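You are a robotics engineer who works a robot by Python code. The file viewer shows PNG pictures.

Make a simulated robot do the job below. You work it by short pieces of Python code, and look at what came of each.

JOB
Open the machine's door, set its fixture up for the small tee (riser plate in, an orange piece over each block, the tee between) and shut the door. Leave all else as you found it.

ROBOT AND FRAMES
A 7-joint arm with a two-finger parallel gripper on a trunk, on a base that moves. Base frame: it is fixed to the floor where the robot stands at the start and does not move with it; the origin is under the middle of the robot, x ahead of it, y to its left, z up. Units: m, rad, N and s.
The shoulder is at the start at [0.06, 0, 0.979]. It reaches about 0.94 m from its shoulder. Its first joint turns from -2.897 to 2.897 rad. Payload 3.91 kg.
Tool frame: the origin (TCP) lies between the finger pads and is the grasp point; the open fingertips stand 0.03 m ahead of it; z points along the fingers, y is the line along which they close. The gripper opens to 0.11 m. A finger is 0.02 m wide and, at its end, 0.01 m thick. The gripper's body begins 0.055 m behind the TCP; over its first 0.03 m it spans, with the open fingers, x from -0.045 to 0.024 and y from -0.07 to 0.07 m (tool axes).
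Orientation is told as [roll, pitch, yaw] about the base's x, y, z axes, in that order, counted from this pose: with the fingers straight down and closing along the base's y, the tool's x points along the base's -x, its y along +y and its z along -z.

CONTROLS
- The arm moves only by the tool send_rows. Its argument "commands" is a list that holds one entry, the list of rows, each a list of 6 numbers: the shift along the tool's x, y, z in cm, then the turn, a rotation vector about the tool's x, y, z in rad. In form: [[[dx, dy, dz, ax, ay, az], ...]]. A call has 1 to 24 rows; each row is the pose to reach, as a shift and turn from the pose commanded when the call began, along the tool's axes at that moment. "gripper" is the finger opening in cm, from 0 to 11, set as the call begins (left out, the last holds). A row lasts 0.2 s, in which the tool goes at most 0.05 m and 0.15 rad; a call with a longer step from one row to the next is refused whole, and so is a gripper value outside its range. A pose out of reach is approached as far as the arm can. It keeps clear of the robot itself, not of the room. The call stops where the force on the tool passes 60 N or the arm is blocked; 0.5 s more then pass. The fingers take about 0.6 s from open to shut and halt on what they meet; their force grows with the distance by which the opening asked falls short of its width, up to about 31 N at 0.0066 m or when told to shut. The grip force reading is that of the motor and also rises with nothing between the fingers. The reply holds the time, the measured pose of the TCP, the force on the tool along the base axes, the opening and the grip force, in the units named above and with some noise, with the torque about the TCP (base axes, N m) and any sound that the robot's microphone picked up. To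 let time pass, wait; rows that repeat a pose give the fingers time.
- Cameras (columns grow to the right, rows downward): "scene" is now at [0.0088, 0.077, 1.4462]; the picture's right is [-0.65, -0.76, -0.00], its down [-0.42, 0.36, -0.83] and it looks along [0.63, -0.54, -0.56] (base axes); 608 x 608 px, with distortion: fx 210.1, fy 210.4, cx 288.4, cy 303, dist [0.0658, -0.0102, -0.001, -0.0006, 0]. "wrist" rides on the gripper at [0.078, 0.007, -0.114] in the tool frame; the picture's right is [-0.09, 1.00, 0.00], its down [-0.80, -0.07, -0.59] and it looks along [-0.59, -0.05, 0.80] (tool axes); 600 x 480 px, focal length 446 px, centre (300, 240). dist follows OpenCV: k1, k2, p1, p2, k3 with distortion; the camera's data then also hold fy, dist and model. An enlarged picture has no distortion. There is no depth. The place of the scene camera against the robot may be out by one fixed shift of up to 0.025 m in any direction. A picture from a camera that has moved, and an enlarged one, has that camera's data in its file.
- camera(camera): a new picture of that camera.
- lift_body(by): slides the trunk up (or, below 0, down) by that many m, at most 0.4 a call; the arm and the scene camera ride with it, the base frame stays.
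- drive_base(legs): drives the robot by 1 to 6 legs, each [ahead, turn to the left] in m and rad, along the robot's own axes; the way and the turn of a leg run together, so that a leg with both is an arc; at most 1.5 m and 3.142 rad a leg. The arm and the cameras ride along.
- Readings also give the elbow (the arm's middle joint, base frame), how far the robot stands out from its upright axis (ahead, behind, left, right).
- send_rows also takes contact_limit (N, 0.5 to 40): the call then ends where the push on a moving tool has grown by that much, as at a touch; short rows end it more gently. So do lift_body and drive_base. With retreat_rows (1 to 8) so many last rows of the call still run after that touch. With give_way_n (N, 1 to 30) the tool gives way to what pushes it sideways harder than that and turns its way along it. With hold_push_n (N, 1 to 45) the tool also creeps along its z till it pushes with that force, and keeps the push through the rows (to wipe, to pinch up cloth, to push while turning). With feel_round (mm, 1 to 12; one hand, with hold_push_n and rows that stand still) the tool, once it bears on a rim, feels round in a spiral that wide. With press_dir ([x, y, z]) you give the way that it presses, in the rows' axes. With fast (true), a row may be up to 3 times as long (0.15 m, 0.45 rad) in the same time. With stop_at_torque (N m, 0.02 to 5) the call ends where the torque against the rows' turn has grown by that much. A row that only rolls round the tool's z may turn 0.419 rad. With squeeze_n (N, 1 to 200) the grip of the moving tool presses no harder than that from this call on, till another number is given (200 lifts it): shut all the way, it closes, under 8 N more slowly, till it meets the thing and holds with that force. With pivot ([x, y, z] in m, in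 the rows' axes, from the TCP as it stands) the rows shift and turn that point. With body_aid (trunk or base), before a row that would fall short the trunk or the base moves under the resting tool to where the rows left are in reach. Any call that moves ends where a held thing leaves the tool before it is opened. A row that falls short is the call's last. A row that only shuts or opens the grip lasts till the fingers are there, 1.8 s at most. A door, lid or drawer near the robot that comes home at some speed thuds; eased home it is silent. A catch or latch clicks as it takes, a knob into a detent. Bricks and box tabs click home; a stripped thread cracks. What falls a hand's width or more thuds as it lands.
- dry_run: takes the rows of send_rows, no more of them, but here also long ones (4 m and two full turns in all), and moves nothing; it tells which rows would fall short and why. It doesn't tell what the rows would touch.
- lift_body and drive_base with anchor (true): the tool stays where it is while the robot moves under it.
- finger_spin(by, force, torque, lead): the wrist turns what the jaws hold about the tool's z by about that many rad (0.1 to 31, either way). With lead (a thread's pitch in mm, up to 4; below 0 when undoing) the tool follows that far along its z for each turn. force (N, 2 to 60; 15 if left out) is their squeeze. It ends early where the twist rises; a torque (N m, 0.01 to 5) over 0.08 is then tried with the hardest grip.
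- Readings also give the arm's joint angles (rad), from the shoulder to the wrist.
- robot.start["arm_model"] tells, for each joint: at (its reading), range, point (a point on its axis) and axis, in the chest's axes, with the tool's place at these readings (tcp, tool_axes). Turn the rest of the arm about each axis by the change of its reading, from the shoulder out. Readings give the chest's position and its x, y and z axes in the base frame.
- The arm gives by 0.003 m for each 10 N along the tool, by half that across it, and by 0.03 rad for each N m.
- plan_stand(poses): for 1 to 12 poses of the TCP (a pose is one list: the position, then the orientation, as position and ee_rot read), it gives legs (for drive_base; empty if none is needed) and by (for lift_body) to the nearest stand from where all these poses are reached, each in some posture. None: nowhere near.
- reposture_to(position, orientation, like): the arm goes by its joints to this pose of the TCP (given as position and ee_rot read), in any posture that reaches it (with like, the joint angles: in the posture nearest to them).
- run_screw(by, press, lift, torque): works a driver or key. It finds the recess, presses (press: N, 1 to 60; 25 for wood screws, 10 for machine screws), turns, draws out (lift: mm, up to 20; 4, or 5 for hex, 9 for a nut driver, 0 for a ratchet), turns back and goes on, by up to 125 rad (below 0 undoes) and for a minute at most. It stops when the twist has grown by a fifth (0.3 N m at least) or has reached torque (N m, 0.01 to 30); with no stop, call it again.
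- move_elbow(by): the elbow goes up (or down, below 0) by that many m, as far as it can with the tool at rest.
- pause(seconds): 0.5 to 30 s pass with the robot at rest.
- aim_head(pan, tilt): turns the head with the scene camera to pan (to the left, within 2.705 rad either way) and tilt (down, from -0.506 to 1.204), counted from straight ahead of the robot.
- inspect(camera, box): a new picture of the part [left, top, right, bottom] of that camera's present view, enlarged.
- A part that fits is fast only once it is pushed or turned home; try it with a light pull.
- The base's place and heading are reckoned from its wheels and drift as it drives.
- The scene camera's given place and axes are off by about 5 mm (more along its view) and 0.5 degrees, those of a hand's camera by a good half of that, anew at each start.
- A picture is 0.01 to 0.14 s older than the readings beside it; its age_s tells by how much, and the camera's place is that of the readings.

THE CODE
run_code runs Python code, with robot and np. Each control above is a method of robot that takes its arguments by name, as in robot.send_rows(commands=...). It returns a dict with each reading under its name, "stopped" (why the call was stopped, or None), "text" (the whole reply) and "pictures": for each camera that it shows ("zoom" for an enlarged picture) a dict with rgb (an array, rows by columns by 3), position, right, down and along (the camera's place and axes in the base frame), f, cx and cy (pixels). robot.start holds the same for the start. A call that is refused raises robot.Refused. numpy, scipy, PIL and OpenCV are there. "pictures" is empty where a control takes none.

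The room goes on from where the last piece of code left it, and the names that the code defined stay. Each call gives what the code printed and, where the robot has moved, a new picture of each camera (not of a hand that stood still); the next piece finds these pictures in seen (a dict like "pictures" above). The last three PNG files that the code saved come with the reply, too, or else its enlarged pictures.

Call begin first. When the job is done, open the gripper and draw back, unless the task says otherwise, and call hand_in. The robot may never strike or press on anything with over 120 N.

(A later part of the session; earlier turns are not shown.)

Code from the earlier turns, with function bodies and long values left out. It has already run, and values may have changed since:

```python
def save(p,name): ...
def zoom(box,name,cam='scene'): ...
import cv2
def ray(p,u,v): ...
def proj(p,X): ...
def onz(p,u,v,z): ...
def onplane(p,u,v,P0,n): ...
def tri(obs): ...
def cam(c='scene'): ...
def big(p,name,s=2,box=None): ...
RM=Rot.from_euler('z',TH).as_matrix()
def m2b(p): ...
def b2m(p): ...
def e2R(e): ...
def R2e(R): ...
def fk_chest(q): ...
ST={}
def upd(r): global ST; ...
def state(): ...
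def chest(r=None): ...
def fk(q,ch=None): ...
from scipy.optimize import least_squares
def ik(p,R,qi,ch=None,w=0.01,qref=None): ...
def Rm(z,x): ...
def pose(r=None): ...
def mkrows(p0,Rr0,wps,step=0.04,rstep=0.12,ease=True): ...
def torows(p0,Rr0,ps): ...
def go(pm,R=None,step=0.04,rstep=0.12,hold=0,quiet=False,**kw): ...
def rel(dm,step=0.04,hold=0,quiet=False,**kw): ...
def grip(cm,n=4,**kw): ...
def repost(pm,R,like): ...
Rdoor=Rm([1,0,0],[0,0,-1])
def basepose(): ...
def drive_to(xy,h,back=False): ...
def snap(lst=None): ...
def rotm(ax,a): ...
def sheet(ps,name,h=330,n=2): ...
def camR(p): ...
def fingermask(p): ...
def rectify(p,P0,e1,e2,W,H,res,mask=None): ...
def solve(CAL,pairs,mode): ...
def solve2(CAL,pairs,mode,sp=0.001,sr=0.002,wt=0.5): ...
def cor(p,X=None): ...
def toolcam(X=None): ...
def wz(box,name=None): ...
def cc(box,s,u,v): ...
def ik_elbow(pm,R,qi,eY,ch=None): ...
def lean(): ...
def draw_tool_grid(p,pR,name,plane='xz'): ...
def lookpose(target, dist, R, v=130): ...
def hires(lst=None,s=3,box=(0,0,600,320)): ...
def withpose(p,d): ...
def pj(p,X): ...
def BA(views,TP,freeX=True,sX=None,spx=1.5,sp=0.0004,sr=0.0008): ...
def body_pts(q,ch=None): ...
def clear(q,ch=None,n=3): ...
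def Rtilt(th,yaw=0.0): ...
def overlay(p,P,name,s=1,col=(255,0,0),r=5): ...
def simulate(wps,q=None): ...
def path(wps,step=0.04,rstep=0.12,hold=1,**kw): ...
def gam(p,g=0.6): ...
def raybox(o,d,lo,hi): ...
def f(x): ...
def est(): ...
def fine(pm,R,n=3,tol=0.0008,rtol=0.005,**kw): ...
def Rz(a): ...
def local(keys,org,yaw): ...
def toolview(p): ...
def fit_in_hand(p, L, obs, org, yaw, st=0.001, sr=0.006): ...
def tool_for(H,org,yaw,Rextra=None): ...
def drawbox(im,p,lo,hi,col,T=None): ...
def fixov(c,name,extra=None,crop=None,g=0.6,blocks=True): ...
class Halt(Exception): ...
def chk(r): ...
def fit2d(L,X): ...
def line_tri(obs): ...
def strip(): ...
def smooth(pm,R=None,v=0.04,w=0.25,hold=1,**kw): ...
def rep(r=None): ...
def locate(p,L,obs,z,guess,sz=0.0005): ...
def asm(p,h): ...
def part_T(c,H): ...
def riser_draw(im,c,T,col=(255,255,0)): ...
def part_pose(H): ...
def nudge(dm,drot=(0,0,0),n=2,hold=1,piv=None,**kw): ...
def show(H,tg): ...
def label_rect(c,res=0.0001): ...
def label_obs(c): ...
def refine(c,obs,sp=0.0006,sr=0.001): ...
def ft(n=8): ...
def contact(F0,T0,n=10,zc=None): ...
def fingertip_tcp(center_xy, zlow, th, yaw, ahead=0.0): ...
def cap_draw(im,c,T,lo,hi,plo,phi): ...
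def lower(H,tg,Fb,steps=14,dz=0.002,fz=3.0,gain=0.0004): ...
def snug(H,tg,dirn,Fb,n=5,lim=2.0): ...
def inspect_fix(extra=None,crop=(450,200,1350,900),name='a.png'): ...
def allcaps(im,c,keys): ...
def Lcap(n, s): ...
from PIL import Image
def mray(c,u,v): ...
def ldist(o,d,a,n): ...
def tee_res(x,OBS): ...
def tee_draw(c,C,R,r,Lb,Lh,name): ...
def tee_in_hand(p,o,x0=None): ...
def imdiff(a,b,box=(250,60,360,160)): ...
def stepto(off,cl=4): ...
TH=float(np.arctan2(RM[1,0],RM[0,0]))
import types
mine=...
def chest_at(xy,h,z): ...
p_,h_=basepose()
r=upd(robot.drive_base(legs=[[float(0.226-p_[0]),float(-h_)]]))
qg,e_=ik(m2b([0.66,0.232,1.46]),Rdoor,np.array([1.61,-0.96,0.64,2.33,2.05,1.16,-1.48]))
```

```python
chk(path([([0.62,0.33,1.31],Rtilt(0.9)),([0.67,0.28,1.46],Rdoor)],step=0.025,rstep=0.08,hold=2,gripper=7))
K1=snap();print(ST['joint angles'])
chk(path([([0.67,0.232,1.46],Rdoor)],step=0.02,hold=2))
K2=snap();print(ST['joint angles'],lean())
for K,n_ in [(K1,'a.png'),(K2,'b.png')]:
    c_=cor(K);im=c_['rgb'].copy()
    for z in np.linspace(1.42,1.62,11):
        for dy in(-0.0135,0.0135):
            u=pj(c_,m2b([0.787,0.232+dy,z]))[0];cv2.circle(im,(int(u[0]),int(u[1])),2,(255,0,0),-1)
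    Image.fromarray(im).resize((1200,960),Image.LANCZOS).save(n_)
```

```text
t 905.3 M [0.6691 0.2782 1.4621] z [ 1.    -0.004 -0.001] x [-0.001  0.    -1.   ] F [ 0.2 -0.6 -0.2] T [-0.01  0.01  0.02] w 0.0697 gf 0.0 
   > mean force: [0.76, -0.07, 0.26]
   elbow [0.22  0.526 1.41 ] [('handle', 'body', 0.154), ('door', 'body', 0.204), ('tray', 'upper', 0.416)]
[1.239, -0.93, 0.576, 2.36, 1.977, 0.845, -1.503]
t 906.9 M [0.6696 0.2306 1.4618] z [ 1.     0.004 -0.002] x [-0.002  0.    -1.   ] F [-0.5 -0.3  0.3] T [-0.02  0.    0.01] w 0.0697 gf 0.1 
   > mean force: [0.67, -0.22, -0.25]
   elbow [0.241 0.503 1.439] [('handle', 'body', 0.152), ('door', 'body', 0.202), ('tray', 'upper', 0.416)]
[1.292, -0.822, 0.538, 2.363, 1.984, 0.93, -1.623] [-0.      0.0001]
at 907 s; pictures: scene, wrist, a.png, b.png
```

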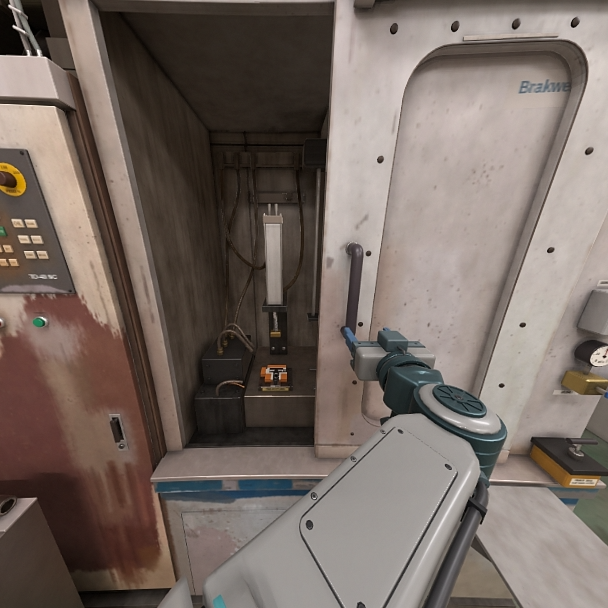

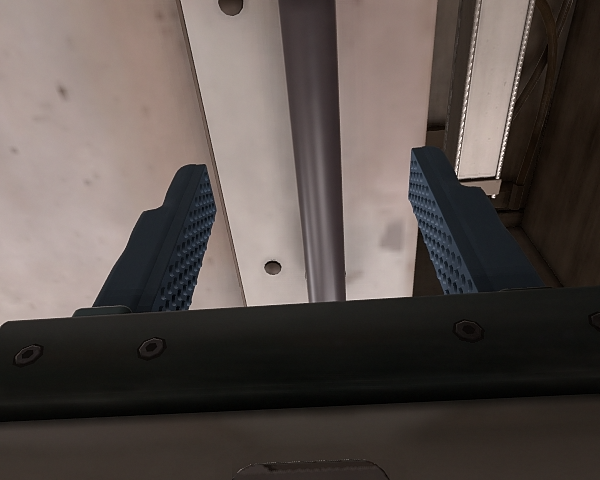

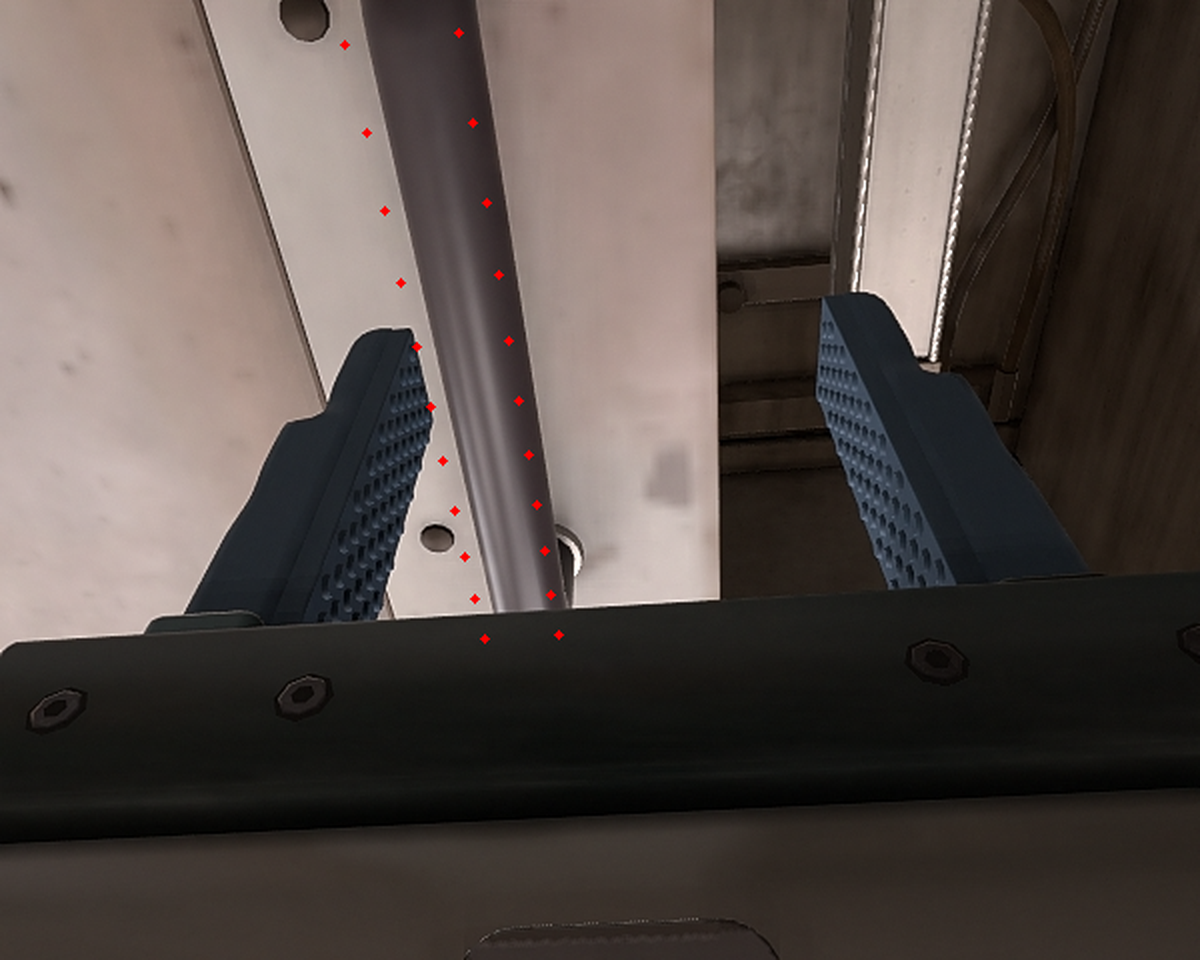

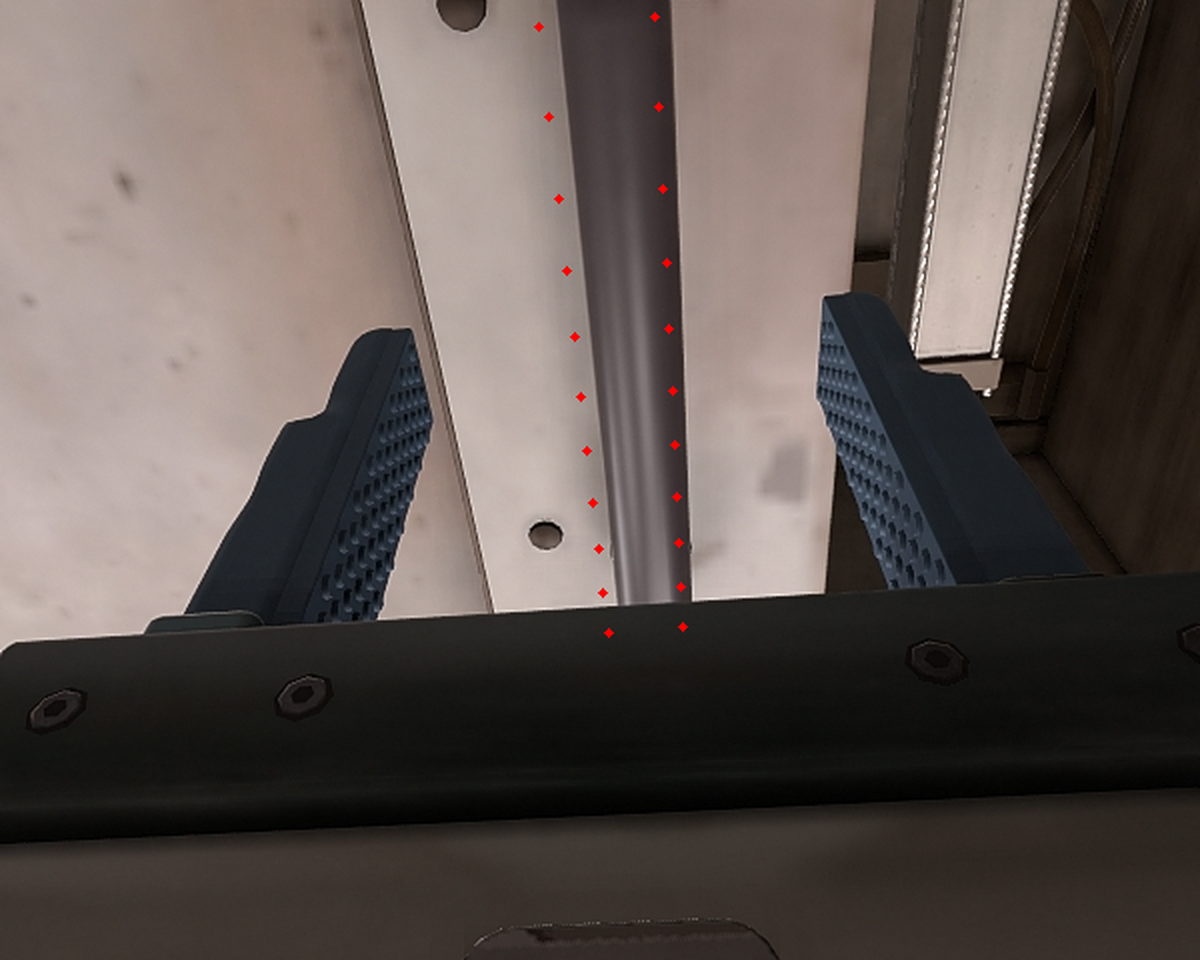

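```python
ob=[(cor(K1),[(378,100),(488,100),(470,500),(547,500)]),(cor(K2),[(566,100),(676,100),(610,500),(689,500)])]
f_=lambda x:[(ldist(*mray(c_,u/2,v/2),np.array([x[0],x[1],1.5]),np.array([0,0,1.]))-x[2])*1000 for c_,us in ob for u,v in us]
s_=least_squares(f_,[0.787,0.236,0.0135],x_scale=0.001);print(s_.x,s_.fun.round(2))
HX,HY=s_.x[:2]
t_,R_=pose()
ps=[(m2b([HX-0.002,HY,1.46]),Rdoor)]+[(m2b([HX-0.002,y,1.46]),Rdoor) for y in np.linspace(0.28,0.73,10)]
print(robot.dry_run(commands=[torows(t_,R_,ps)])['text'])
chk(go([0.72,HY,1.46],Rdoor,step=0.015))
chk(go([HX-0.002,HY,1.46],Rdoor,step=0.005,hold=2,contact_limit=6))
print(ST['joint angles'],b2m(ST['elbow']))
```

```text
[0.7883 0.2365 0.0129] [ 0.25  0.2  -0.67 -0.58  0.68  0.26 -0.27  0.13]
every row is in reach
t 908.7 M [0.7195 0.2381 1.4604] z [ 1.    -0.001  0.007] x [ 0.007 -0.    -1.   ] F [-0.  -0.5 -0.1] T [ 0.01 -0.04  0.01] w 0.0697 gf 0.1 
t 912.0 M [0.7865 0.2359 1.4584] z [ 1.    -0.001 -0.004] x [-0.004  0.    -1.   ] F [-0.6  0.8  0. ] T [ 0.01 -0.02  0.03] w 0.0697 gf 0.1 
   > mean force: [-0.08, -0.12, -0.18]
[1.534, -0.663, 0.951, 2.145, 2.227, 0.778, -1.751] [0.3182 0.4709 1.4655]
at 912 s; pictures: scene, wrist
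```

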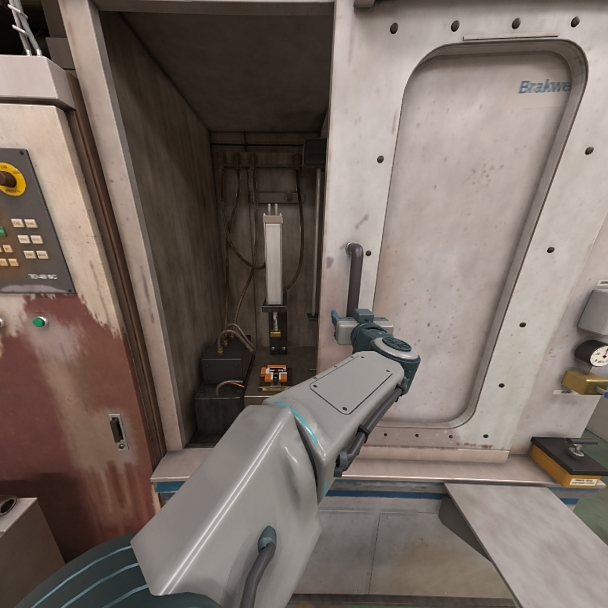

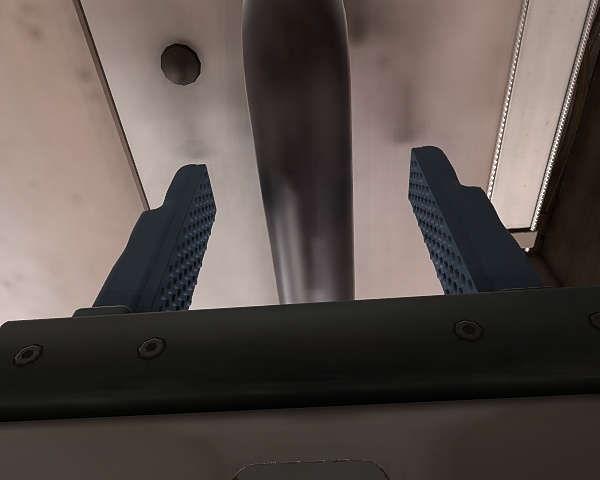

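```python
r=upd(robot.move_elbow(by=-0.05));rep(r);print(b2m(ST['elbow']),ST['joint angles'])
fine([HX-0.002,HY,1.46],Rdoor,n=2,contact_limit=6)
chk(grip(3.4,n=3));chk(grip(0,n=6))
def dst():
    F=RM.T@np.array(ST['contact_force']);print('   Y %.4f X %.4f z %.4f'%tuple(b2m(pose()[0])[[1,0,2]]),'F',F.round(1),'T',(RM.T@np.array(ST['ft_torque'])).round(2),'lean',lean().round(4),'w',ST['grip_width'],'q',ST['joint angles'],'elb',b2m(ST['elbow']).round(2))
dst()
def push(L,step=0.4,cl=16,dx=0,dz=0):
    n=int(round(L*100/step));t,Rr=pose()
    d=Rr.T@RM@np.array([dx,L,dz])*100
    rows=[[float(x) for x in d*i/n]+[0,0,0] for i in range(1,n+1)]
    r=upd(robot.send_rows(commands=[rows],contact_limit=cl));dst()
    if r['stopped']: print('   stop:',r['stopped'][:150])
    if 'sound' in r['text'] or 'heard' in r['text']: print(r['text'])
    if np.abs(lean()).max()>0.008: raise Halt('lean')
    return r
for i in range(3): push(0.012,step=0.3,cl=16)
```

```text
t 913.2 M [0.7868 0.2356 1.4587] z [ 1.     0.001 -0.002] x [-0.002 -0.    -1.   ] F [ 0.4 -0.6 -0.9] T [-0.01 -0.   -0.02] w 0.0697 gf 0.0 
[0.3802 0.5212 1.4147] [1.765, -0.887, 0.942, 2.143, 2.22, 1.016, -1.52]
fine: err mm [-0.1 -0.1  0.5] rot mrad [ 0.3 -2.6  1. ] iters 1
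t 915.7 M [0.7871 0.237  1.4592] z [ 1.    -0.    -0.003] x [-0.003 -0.    -1.   ] F [0.  0.2 0.5] T [0.01 0.03 0.02] w 0.0338 gf 0.1 
   > mean force: [-0.23, 0.18, -0.11]
t 917.3 M [0.7863 0.2359 1.4615] z [ 1.     0.002 -0.003] x [-0.003 -0.    -1.   ] F [-0.6  0.2  0.1] T [-0.02 -0.02  0.01] w 0.0267 gf 31.2 
   > mean force: [-0.02, 0.06, -0.07]
   Y 0.2359 X 0.7863 z 1.4615 F [-0.6  0.2  0.1] T [-0.02 -0.02  0.01] lean [0.0002 0.0002] w 0.0267 q [1.761, -0.885, 0.939, 2.142, 2.215, 1.014, -1.518] elb [0.38 0.52 1.41]
   Y 0.2439 X 0.7874 z 1.4597 F [ 1.1 -8.   2.4] T [-0.01  0.06  0.04] lean [ 0.0001 -0.001 ] w 0.0267 q [1.737, -0.904, 0.934, 2.143, 2.215, 0.99, -1.499] elb [0.37 0.53 1.41]
   Y 0.2547 X 0.7858 z 1.4602 F [ 2.8 -9.9  0.8] T [-0.02  0.05 -0.02] lean [ 0.0006 -0.0013] w 0.0267 q [1.714, -0.922, 0.929, 2.143, 2.211, 0.969, -1.48] elb [0.37 0.53 1.4 ]
   Y 0.2659 X 0.7861 z 1.4606 F [  3.7 -11.3  -1.1] T [-0.08  0.1  -0.03] lean [ 0.0006 -0.0016] w 0.0267 q [1.693, -0.939, 0.927, 2.142, 2.208, 0.946, -1.461] elb [0.36 0.54 1.4 ]
at 921 s; pictures: scene, wrist
```

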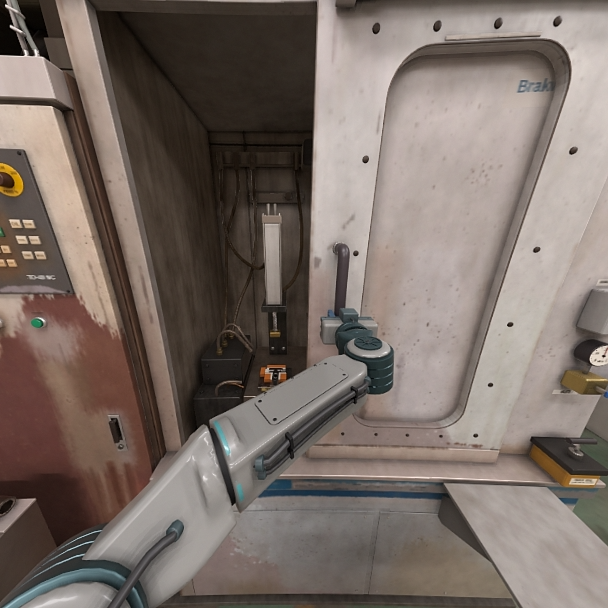

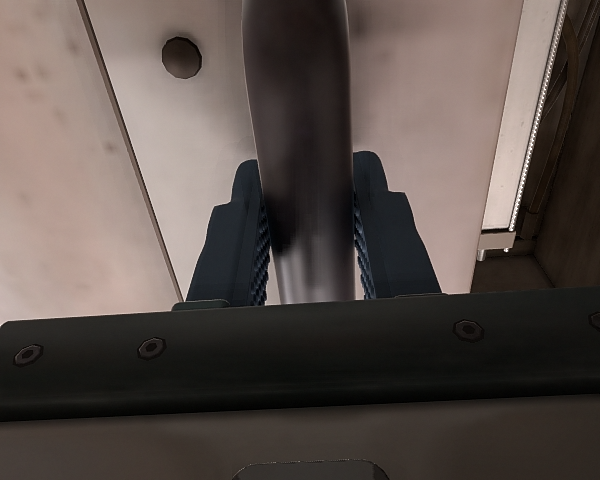

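```python
for i in range(14):
    Y=b2m(pose()[0])[1]
    if Y>0.665: break
    F=RM.T@np.array(ST['contact_force'])
    r=push(min(0.04,0.675-Y),step=0.4,cl=14,dx=float(np.clip(F[0]*0.0002,-0.002,0.002)),dz=float(np.clip(F[2]*0.0001,-0.001,0.001)))
    if r['stopped'] or 'reach' in r['text']: print(r['text']);break
```

```text
Y 0.3040 X 0.7865 z 1.4606 F [  2.3 -13.7   3. ] T [-0.16  0.03 -0.06] lean [ 0.0002 -0.0021] w 0.0267 q [1.632, -1.005, 0.923, 2.131, 2.192, 0.876, -1.375] elb [0.34 0.56 1.38]
   Y 0.3426 X 0.7862 z 1.4615 F [  1.2 -14.2   0.9] T [-0.06  0.05 -0.21] lean [ 0.0002 -0.0021] w 0.0267 q [1.567, -1.054, 0.93, 2.107, 2.161, 0.791, -1.292] elb [0.33 0.57 1.36]
   Y 0.3823 X 0.7858 z 1.4604 F [  0.7 -15.5   0.1] T [-0.02  0.12 -0.24] lean [ 0.0002 -0.0021] w 0.0267 q [1.508, -1.091, 0.946, 2.07, 2.112, 0.703, -1.196] elb [0.31 0.58 1.35]
   Y 0.4218 X 0.7877 z 1.4602 F [  1.  -15.5   1. ] T [-0.13  0.11 -0.13] lean [ 0.0002 -0.0023] w 0.0267 q [1.463, -1.126, 0.967, 2.019, 2.04, 0.623, -1.077] elb [0.29 0.58 1.34]
   Y 0.4605 X 0.7860 z 1.4593 F [ -0.2 -16.2   0.4] T [-0.06  0.13 -0.25] lean [-0.     -0.0023] w 0.0267 q [1.419, -1.14, 1.0, 1.96, 1.944, 0.534, -0.949] elb [0.28 0.59 1.33]
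   Y 0.5022 X 0.7872 z 1.4607 F [  2.5 -16.2  -0.2] T [-0.09 -0.   -0.07] lean [ 0.0005 -0.0023] w 0.0267 q [1.381, -1.147, 1.04, 1.888, 1.798, 0.45, -0.773] elb [0.26 0.59 1.33]
   Y 0.5401 X 0.7859 z 1.4609 F [  2.7 -18.3   1.4] T [-0.03  0.14 -0.23] lean [ 0.0003 -0.0027] w 0.0267 q [1.379, -1.183, 1.059, 1.81, 1.632, 0.426, -0.55] elb [0.26 0.6  1.32]
   Y 0.5840 X 0.7860 z 1.4607 F [  1.4 -16.    1.1] T [-0.    0.03 -0.15] lean [ 0.0003 -0.0022] w 0.0267 q [1.388, -1.213, 1.075, 1.71, 1.421, 0.424, -0.284] elb [0.26 0.6  1.3 ]
   Y 0.6218 X 0.7873 z 1.4607 F [  3.2 -18.   -0.2] T [-0.07  0.08 -0.01] lean [ 0.0005 -0.0025] w 0.0267 q [1.412, -1.26, 1.073, 1.609, 1.271, 0.463, -0.063] elb [0.27 0.61 1.29]
   Y 0.6612 X 0.7858 z 1.4592 F [  0.9 -19.2   0.3] T [-0.06  0.06 -0.22] lean [ 0.0004 -0.0026] w 0.0267 q [1.44, -1.279, 1.077, 1.485, 1.107, 0.508, 0.155] elb [0.28 0.61 1.28]
   Y 0.6747 X 0.7870 z 1.4608 F [  3.2 -16.8   2.3] T [-0.11  0.12 -0.2 ] lean [ 0.0004 -0.0024] w 0.0267 q [1.459, -1.3, 1.061, 1.436, 1.089, 0.545, 0.211] elb [0.29 0.61 1.28]
at 947 s; pictures: scene, wrist
```

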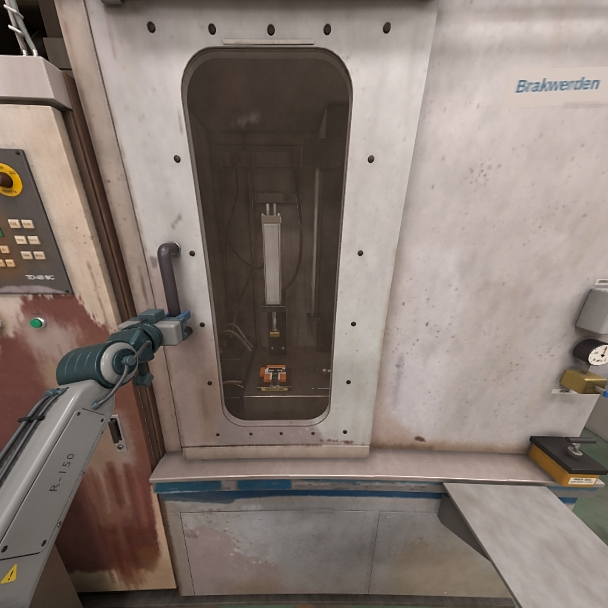

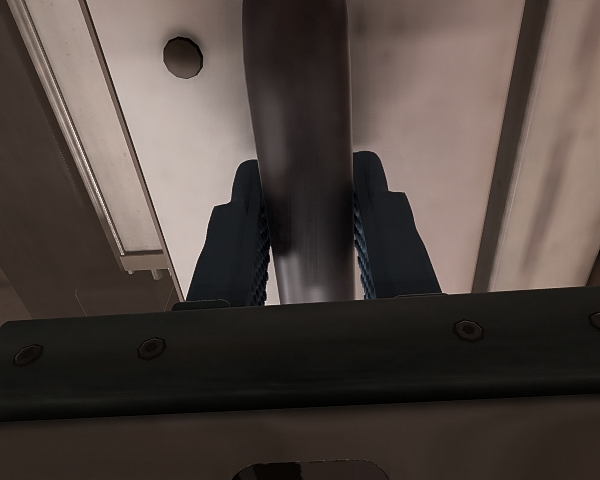

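```python
for i in range(12):
    r=push(0.006,step=0.15,cl=10)
    F=RM.T@np.array(ST['contact_force'])
    extra=[l for l in r['text'].split('\n') if any(w in l for w in('sound','hear','click','thud'))]
    if extra: print(extra)
    if r['stopped'] or F[1]<-27: break
print(r['text'])
```

```text
Y 0.6813 X 0.7871 z 1.4609 F [  1.3 -17.8  -0.2] T [-0.14 -0.04 -0.07] lean [ 0.0005 -0.0026] w 0.0267 q [1.459, -1.292, 1.075, 1.415, 1.044, 0.541, 0.251] elb [0.29 0.61 1.28]
   Y 0.6859 X 0.7867 z 1.4608 F [  2.2 -19.2   0.2] T [-0.08 -0.01 -0.13] lean [ 0.0003 -0.0027] w 0.0267 q [1.468, -1.299, 1.07, 1.396, 1.037, 0.555, 0.274] elb [0.29 0.61 1.28]
   Y 0.6931 X 0.7857 z 1.4604 F [  1.7 -18.8   0.9] T [-0.08  0.07 -0.07] lean [ 0.0003 -0.0027] w 0.0267 q [1.477, -1.306, 1.063, 1.374, 1.03, 0.571, 0.297] elb [0.29 0.61 1.27]
   Y 0.6980 X 0.7865 z 1.4600 F [  0.7 -18.7  -0.3] T [-0.1   0.1  -0.12] lean [ 0.0003 -0.003 ] w 0.0267 q [1.475, -1.299, 1.08, 1.356, 0.983, 0.564, 0.337] elb [0.29 0.61 1.28]
   Y 0.7049 X 0.7858 z 1.4608 F [  0.7 -20.   -1.2] T [-0.12  0.06 -0.12] lean [ 0.0003 -0.0029] w 0.0267 q [1.485, -1.306, 1.073, 1.33, 0.976, 0.583, 0.361] elb [0.3  0.61 1.27]
   Y 0.7059 X 0.7866 z 1.4603 F [ -0.3 -26.3  -0.2] T [-0.11  0.02  0.  ] lean [ 0.0001 -0.0038] w 0.0267 q [1.489, -1.309, 1.07, 1.319, 0.972, 0.59, 0.372] elb [0.3  0.61 1.27]
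   Y 0.7059 X 0.7867 z 1.4603 F [ -2.6 -34.   -0.1] T [-0.19 -0.03 -0.01] lean [ 0.0001 -0.0051] w 0.0267 q [1.494, -1.316, 1.063, 1.307, 0.965, 0.604, 0.389] elb [0.3  0.61 1.27]
clock: 955.6
position: [0.9759, 0.4061, 1.4603]
ee_rot: [0.508, -1.564, -0.872]
contact_force: [-13.7, -31.2, -0.1]
ft_torque: [-0.19, 0.03, -0.01]
grip_width: 0.0267
gripper_force: 30.8
joint angles: [1.494, -1.316, 1.063, 1.307, 0.965, 0.604, 0.389]
elbow: [0.4836, 0.4813, 1.2682]
joints allow a turn about the tool's z of: [2.618, -4.712]
trunk travel left (down, up): [-0.601, 0.009]
robot x, y, heading: [0.3044, 0.1582, -0.339]
stands out: [0.58, 0.25, 0.517, 0.258]
chest position: [0.3027, 0.154, 1.1587]
chest axes: [[0.942, -0.3355, -0.0001], [0.3355, 0.942, 0.005], [-0.0016, -0.0048, 1.0]]
head pan, tilt: [0.0, 0.302]
stops so far: 1, the hardest at 76 N
at 956 s; pictures: scene, wrist
```

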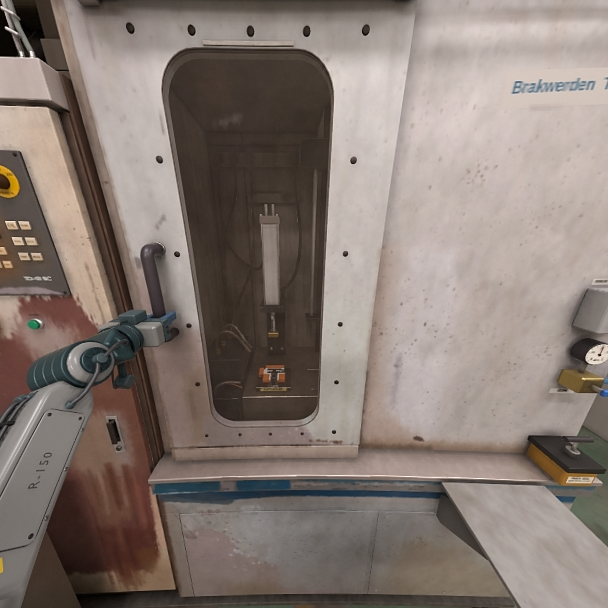

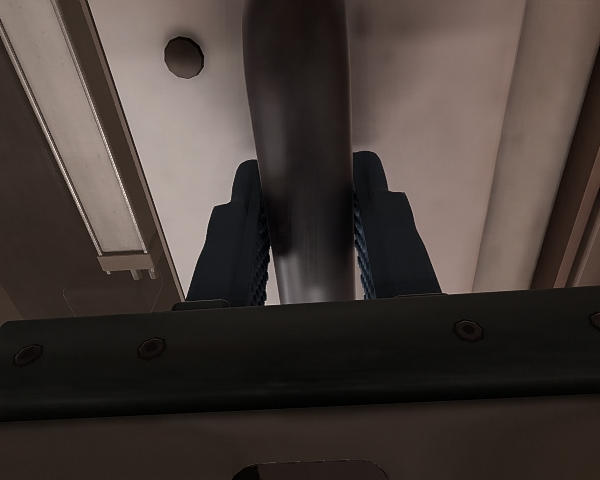

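```python
for i in range(8):
    F,_=ft(3)
    if F[1]>-2.5: break
    d=np.clip(F[1]*0.00055,-0.009,0)
    chk(nudge([float(np.clip(F[0]*0.0002,-0.001,0.001)),d,0],n=4,hold=1));dst()
chk(grip(7,n=4));dst()
p_=b2m(pose()[0])
chk(go([0.72,p_[1],1.46],None,step=0.008,contact_limit=6))
chk(go([0.67,p_[1],1.46],None,step=0.015,hold=2))
K3=snap()
chk(go([0.67,p_[1]-0.045,1.46],None,step=0.015,hold=2))
K4=snap()
for K,n_ in [(K3,'a.png'),(K4,'b.png')]:
    c_=cor(K);im=c_['rgb'].copy()
    for z in np.linspace(1.42,1.62,11):
        for dy in(-0.013,0.013):
            u=pj(c_,m2b([HX,0.7055+dy,z]))[0];cv2.circle(im,(int(u[0]),int(u[1])),2,(255,0,0),-1)
    Image.fromarray(im).resize((1200,960),Image.LANCZOS).save(n_)
```

```text
Y 0.7059 X 0.7867 z 1.4602 F [  0.9 -22.3  -0.2] T [-0.02  0.06 -0.2 ] lean [ 0.0003 -0.0033] w 0.0267 q [1.485, -1.307, 1.072, 1.323, 0.969, 0.585, 0.372] elb [0.3  0.61 1.27]
   Y 0.7059 X 0.7865 z 1.4602 F [ 4.3 -6.8  2.9] T [-0.07 -0.04 -0.22] lean [ 0.0003 -0.0009] w 0.0267 q [1.478, -1.295, 1.086, 1.344, 0.977, 0.56, 0.346] elb [0.3  0.61 1.28]
   Y 0.7058 X 0.7865 z 1.4602 F [7.9 0.8 5.7] T [-0.02 -0.03 -0.18] lean [0.0007 0.    ] w 0.0267 q [1.47, -1.288, 1.093, 1.354, 0.983, 0.546, 0.332] elb [0.29 0.61 1.28]
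t 967.1 M [0.7858 0.7071 1.4638] z [ 1.    -0.004  0.001] x [ 0.001 -0.    -1.   ] F [0.3 1.  0.6] T [-0.02 -0.01  0.03] w 0.0697 gf 0.1 
   > mean force: [-0.24, -0.33, -0.97]
   Y 0.7071 X 0.7858 z 1.4638 F [0.3 1.  0.6] T [-0.02 -0.01  0.03] lean [-0.      0.0003] w 0.0697 q [1.471, -1.285, 1.093, 1.351, 0.981, 0.546, 0.33] elb [0.29 0.61 1.28]
t 970.2 M [0.7182 0.7071 1.4546] z [1.    0.    0.003] x [ 0.003 -0.    -1.   ] F [-0.7  0.9  0. ] T [ 0.01  0.   -0.03] w 0.0697 gf 0.0 
t 971.7 M [0.6699 0.7071 1.4616] z [ 1.    -0.002  0.002] x [ 0.002 -0.    -1.   ] F [-0.4 -0.   0.5] T [-0.   -0.05 -0.02] w 0.0697 gf 0.0 
   > mean force: [-0.14, 0.3, 0.34]
t 974.0 M [0.6688 0.6623 1.4595] z [ 1.    -0.003  0.001] x [ 0.001 -0.    -1.   ] F [-0.9 -0.1  0.4] T [-0.01  0.01  0.03] w 0.0697 gf 0.0 
   > mean force: [-0.25, -0.1, 0.11]
at 975 s; pictures: scene, wrist, a.png, b.png
```

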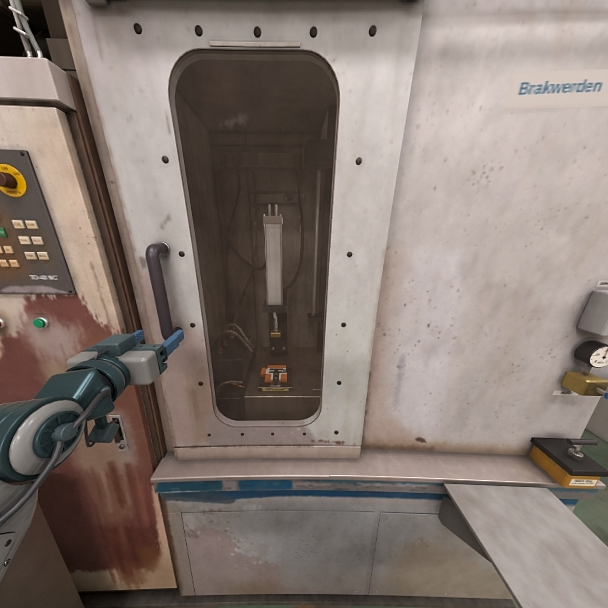

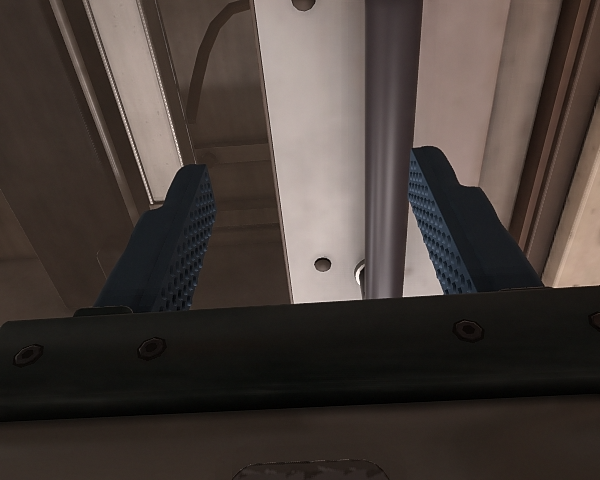

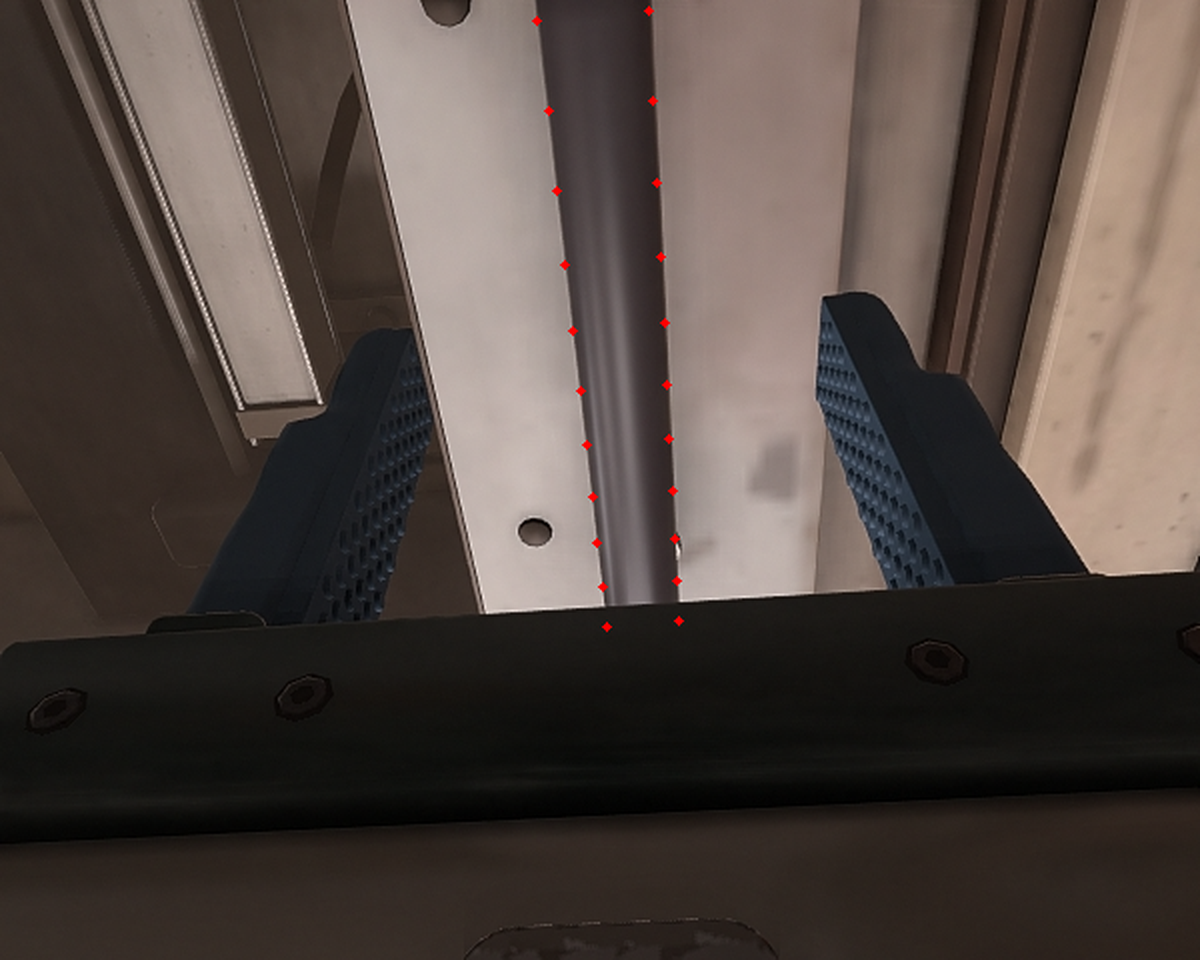

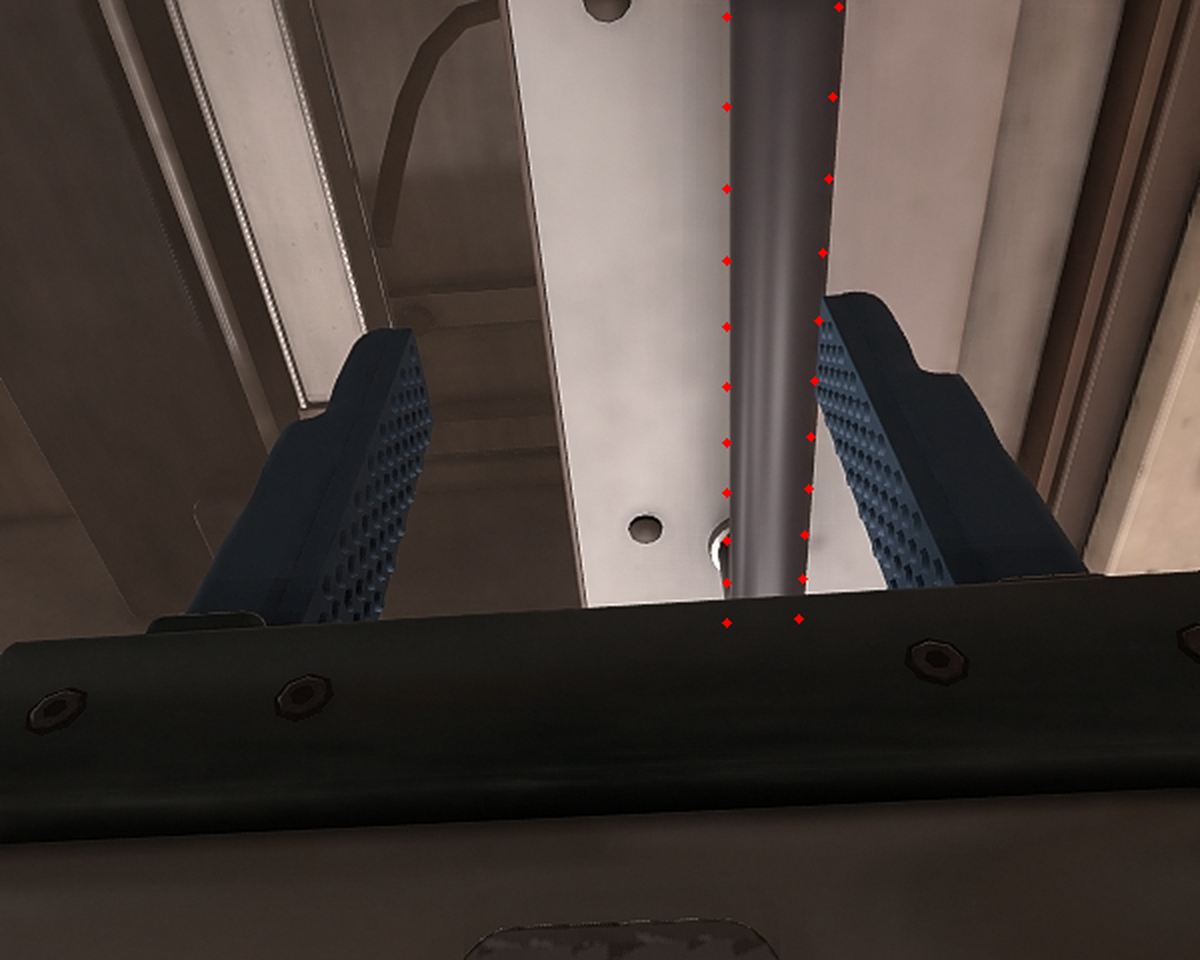

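```python
wps=[([0.60,0.62,1.36],Rtilt(1.0)),([0.56,0.55,1.22],Rtilt(0.4))]
simulate(wps)
chk(path(wps,step=0.025,rstep=0.08,gripper=11))
upd(robot.pause(seconds=3))
zoom([235,340,315,410],'a.png');zoom([0,120,200,480],'b.png')
r=upd(robot.aim_head(pan=0.3,tilt=0.6));save(robot.camera(camera='scene')['pictures']['scene'],'c.png')
r=upd(robot.aim_head(pan=0,tilt=0.3));print(r['text'][-200:])
```

```text
sim end q [ 0.93 -1.05  1.13  2.09  0.92  1.24 -0.03] worst (('jamb', 'body', 0.219), array([0.656, 0.655, 1.438]))
t 976.5 M [0.6219 0.6333 1.3893] z [ 0.922  0.005 -0.386] x [-0.386 -0.001 -0.922] F [ 0.3 -0.1  0.6] T [-0.01 -0.03 -0.01] w 0.1096 gf 0.2 
   > out of reach, approached as far as the arm can: row 6 (row 6: the arm would meet the robot's body; short by 0.
   elbow [0.179 0.609 1.223] [('jamb', 'body', 0.243), ('door', 'body', 0.352), ('handle', 'body', 0.362)]
Traceback (most recent call last):
  File "code131", line 3, in <module>
    chk(path(wps,step=0.025,rstep=0.08,gripper=11))
    ~~~^^^^^^^^^^^^^^^^^^^^^^^^^^^^^^^^^^^^^^^^^^^^
  File "code66", line 4, in chk
    if r['stopped'] or 'out of reach' in r['text']: raise Halt(r['stopped'] or 'out of reach')
                                                    ^^^^^^^^^^^^^^^^^^^^^^^^^^^^^^^^^^^^^^^^^^
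Halt: out of reach
at 976 s; pictures: scene, wrist
```

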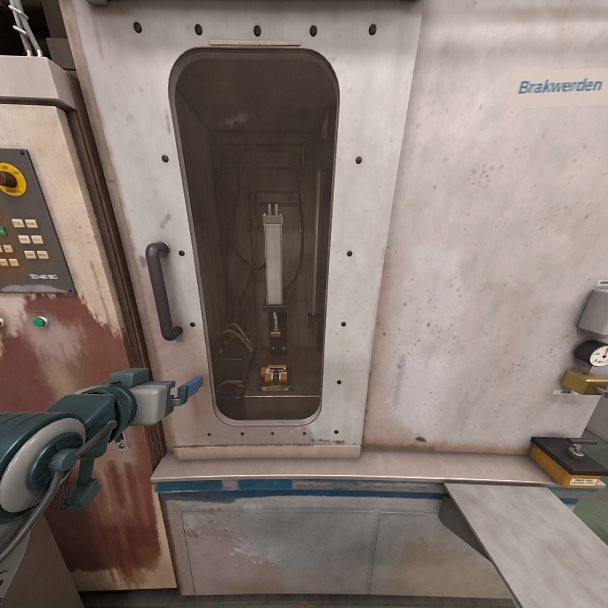

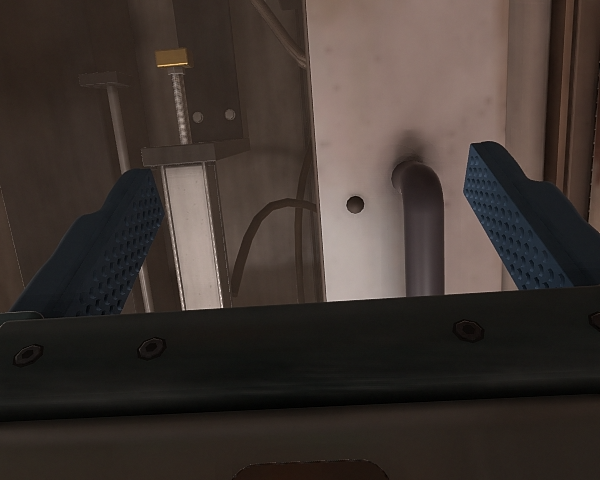

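```python
zoom([235,340,315,410],'a.png')
r=upd(robot.drive_base(legs=[[-0.12,0]]));rep(r)
upd(robot.pause(seconds=3))
zoom([0,60,420,480],'b.png')
r=upd(robot.aim_head(pan=0.6,tilt=0.6));save(robot.camera(camera='scene')['pictures']['scene'],'c.png')
r=upd(robot.aim_head(pan=0,tilt=0.3));print(r['text'][-200:])
```

```text
t 978.0 M [0.4978 0.6345 1.3891] z [ 0.922  0.006 -0.386] x [-0.386 -0.001 -0.922] F [-0.7 -0.5 -0.1] T [-0.   -0.02 -0.02] w 0.1096 gf 0.2 
3, 0.258]
chest position: [0.1889, 0.2, 1.1594]
chest axes: [[0.9445, -0.3286, 0.0], [0.3286, 0.9445, -0.0003], [0.0001, 0.0003, 1.0]]
head pan, tilt: [0.0, 0.298]
stops so far: 1, the hardest at 76 N
at 984 s; pictures: scene, wrist, a.png, b.png, c.png
```

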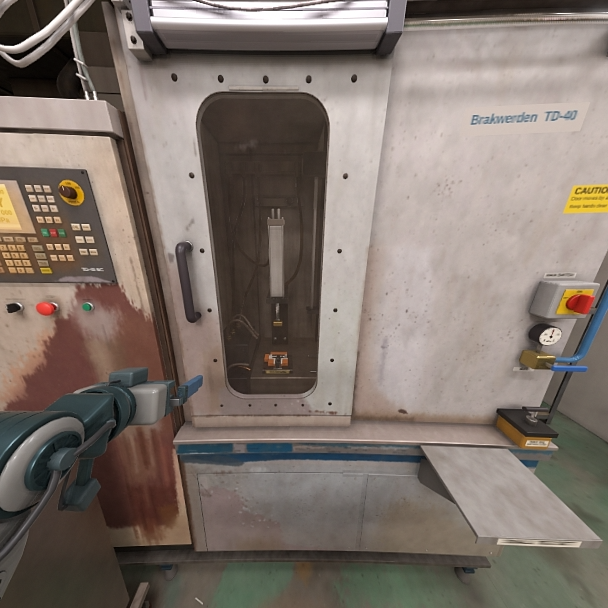

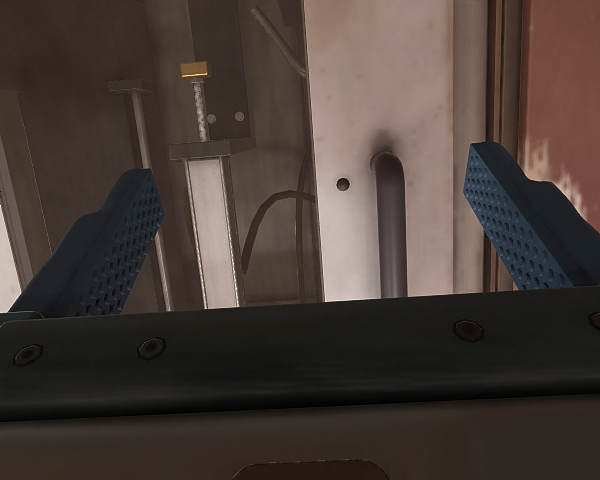

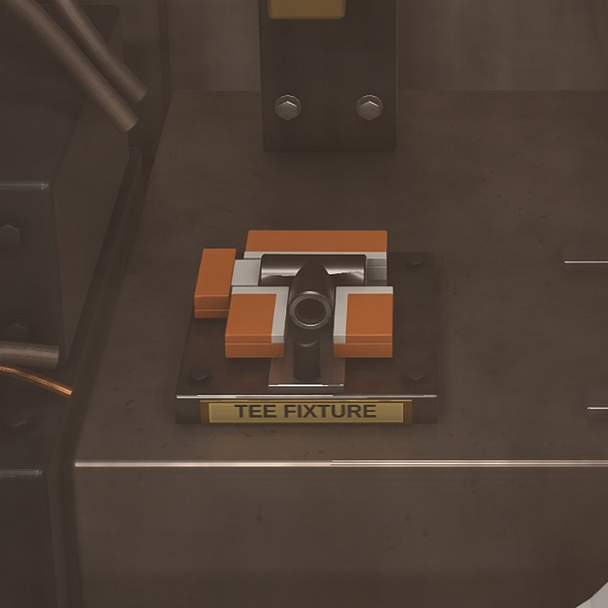

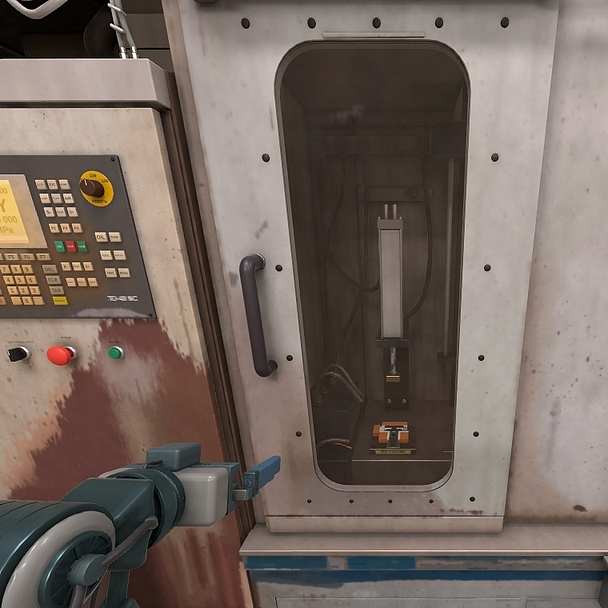

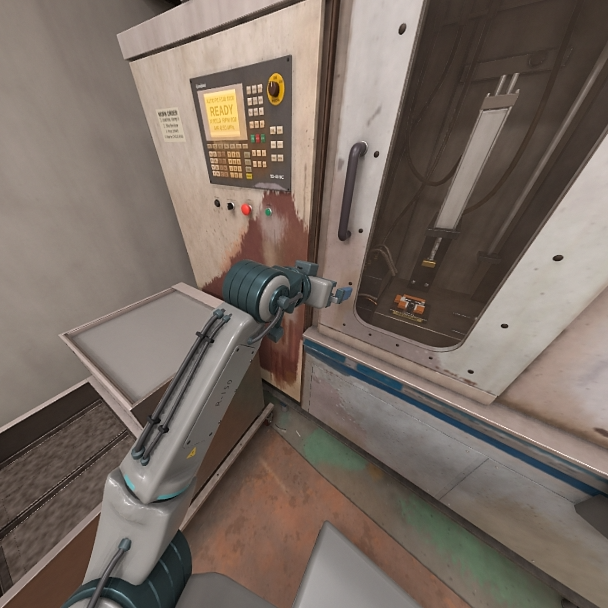

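Request:
hand_in()

```text
Handed in.
```

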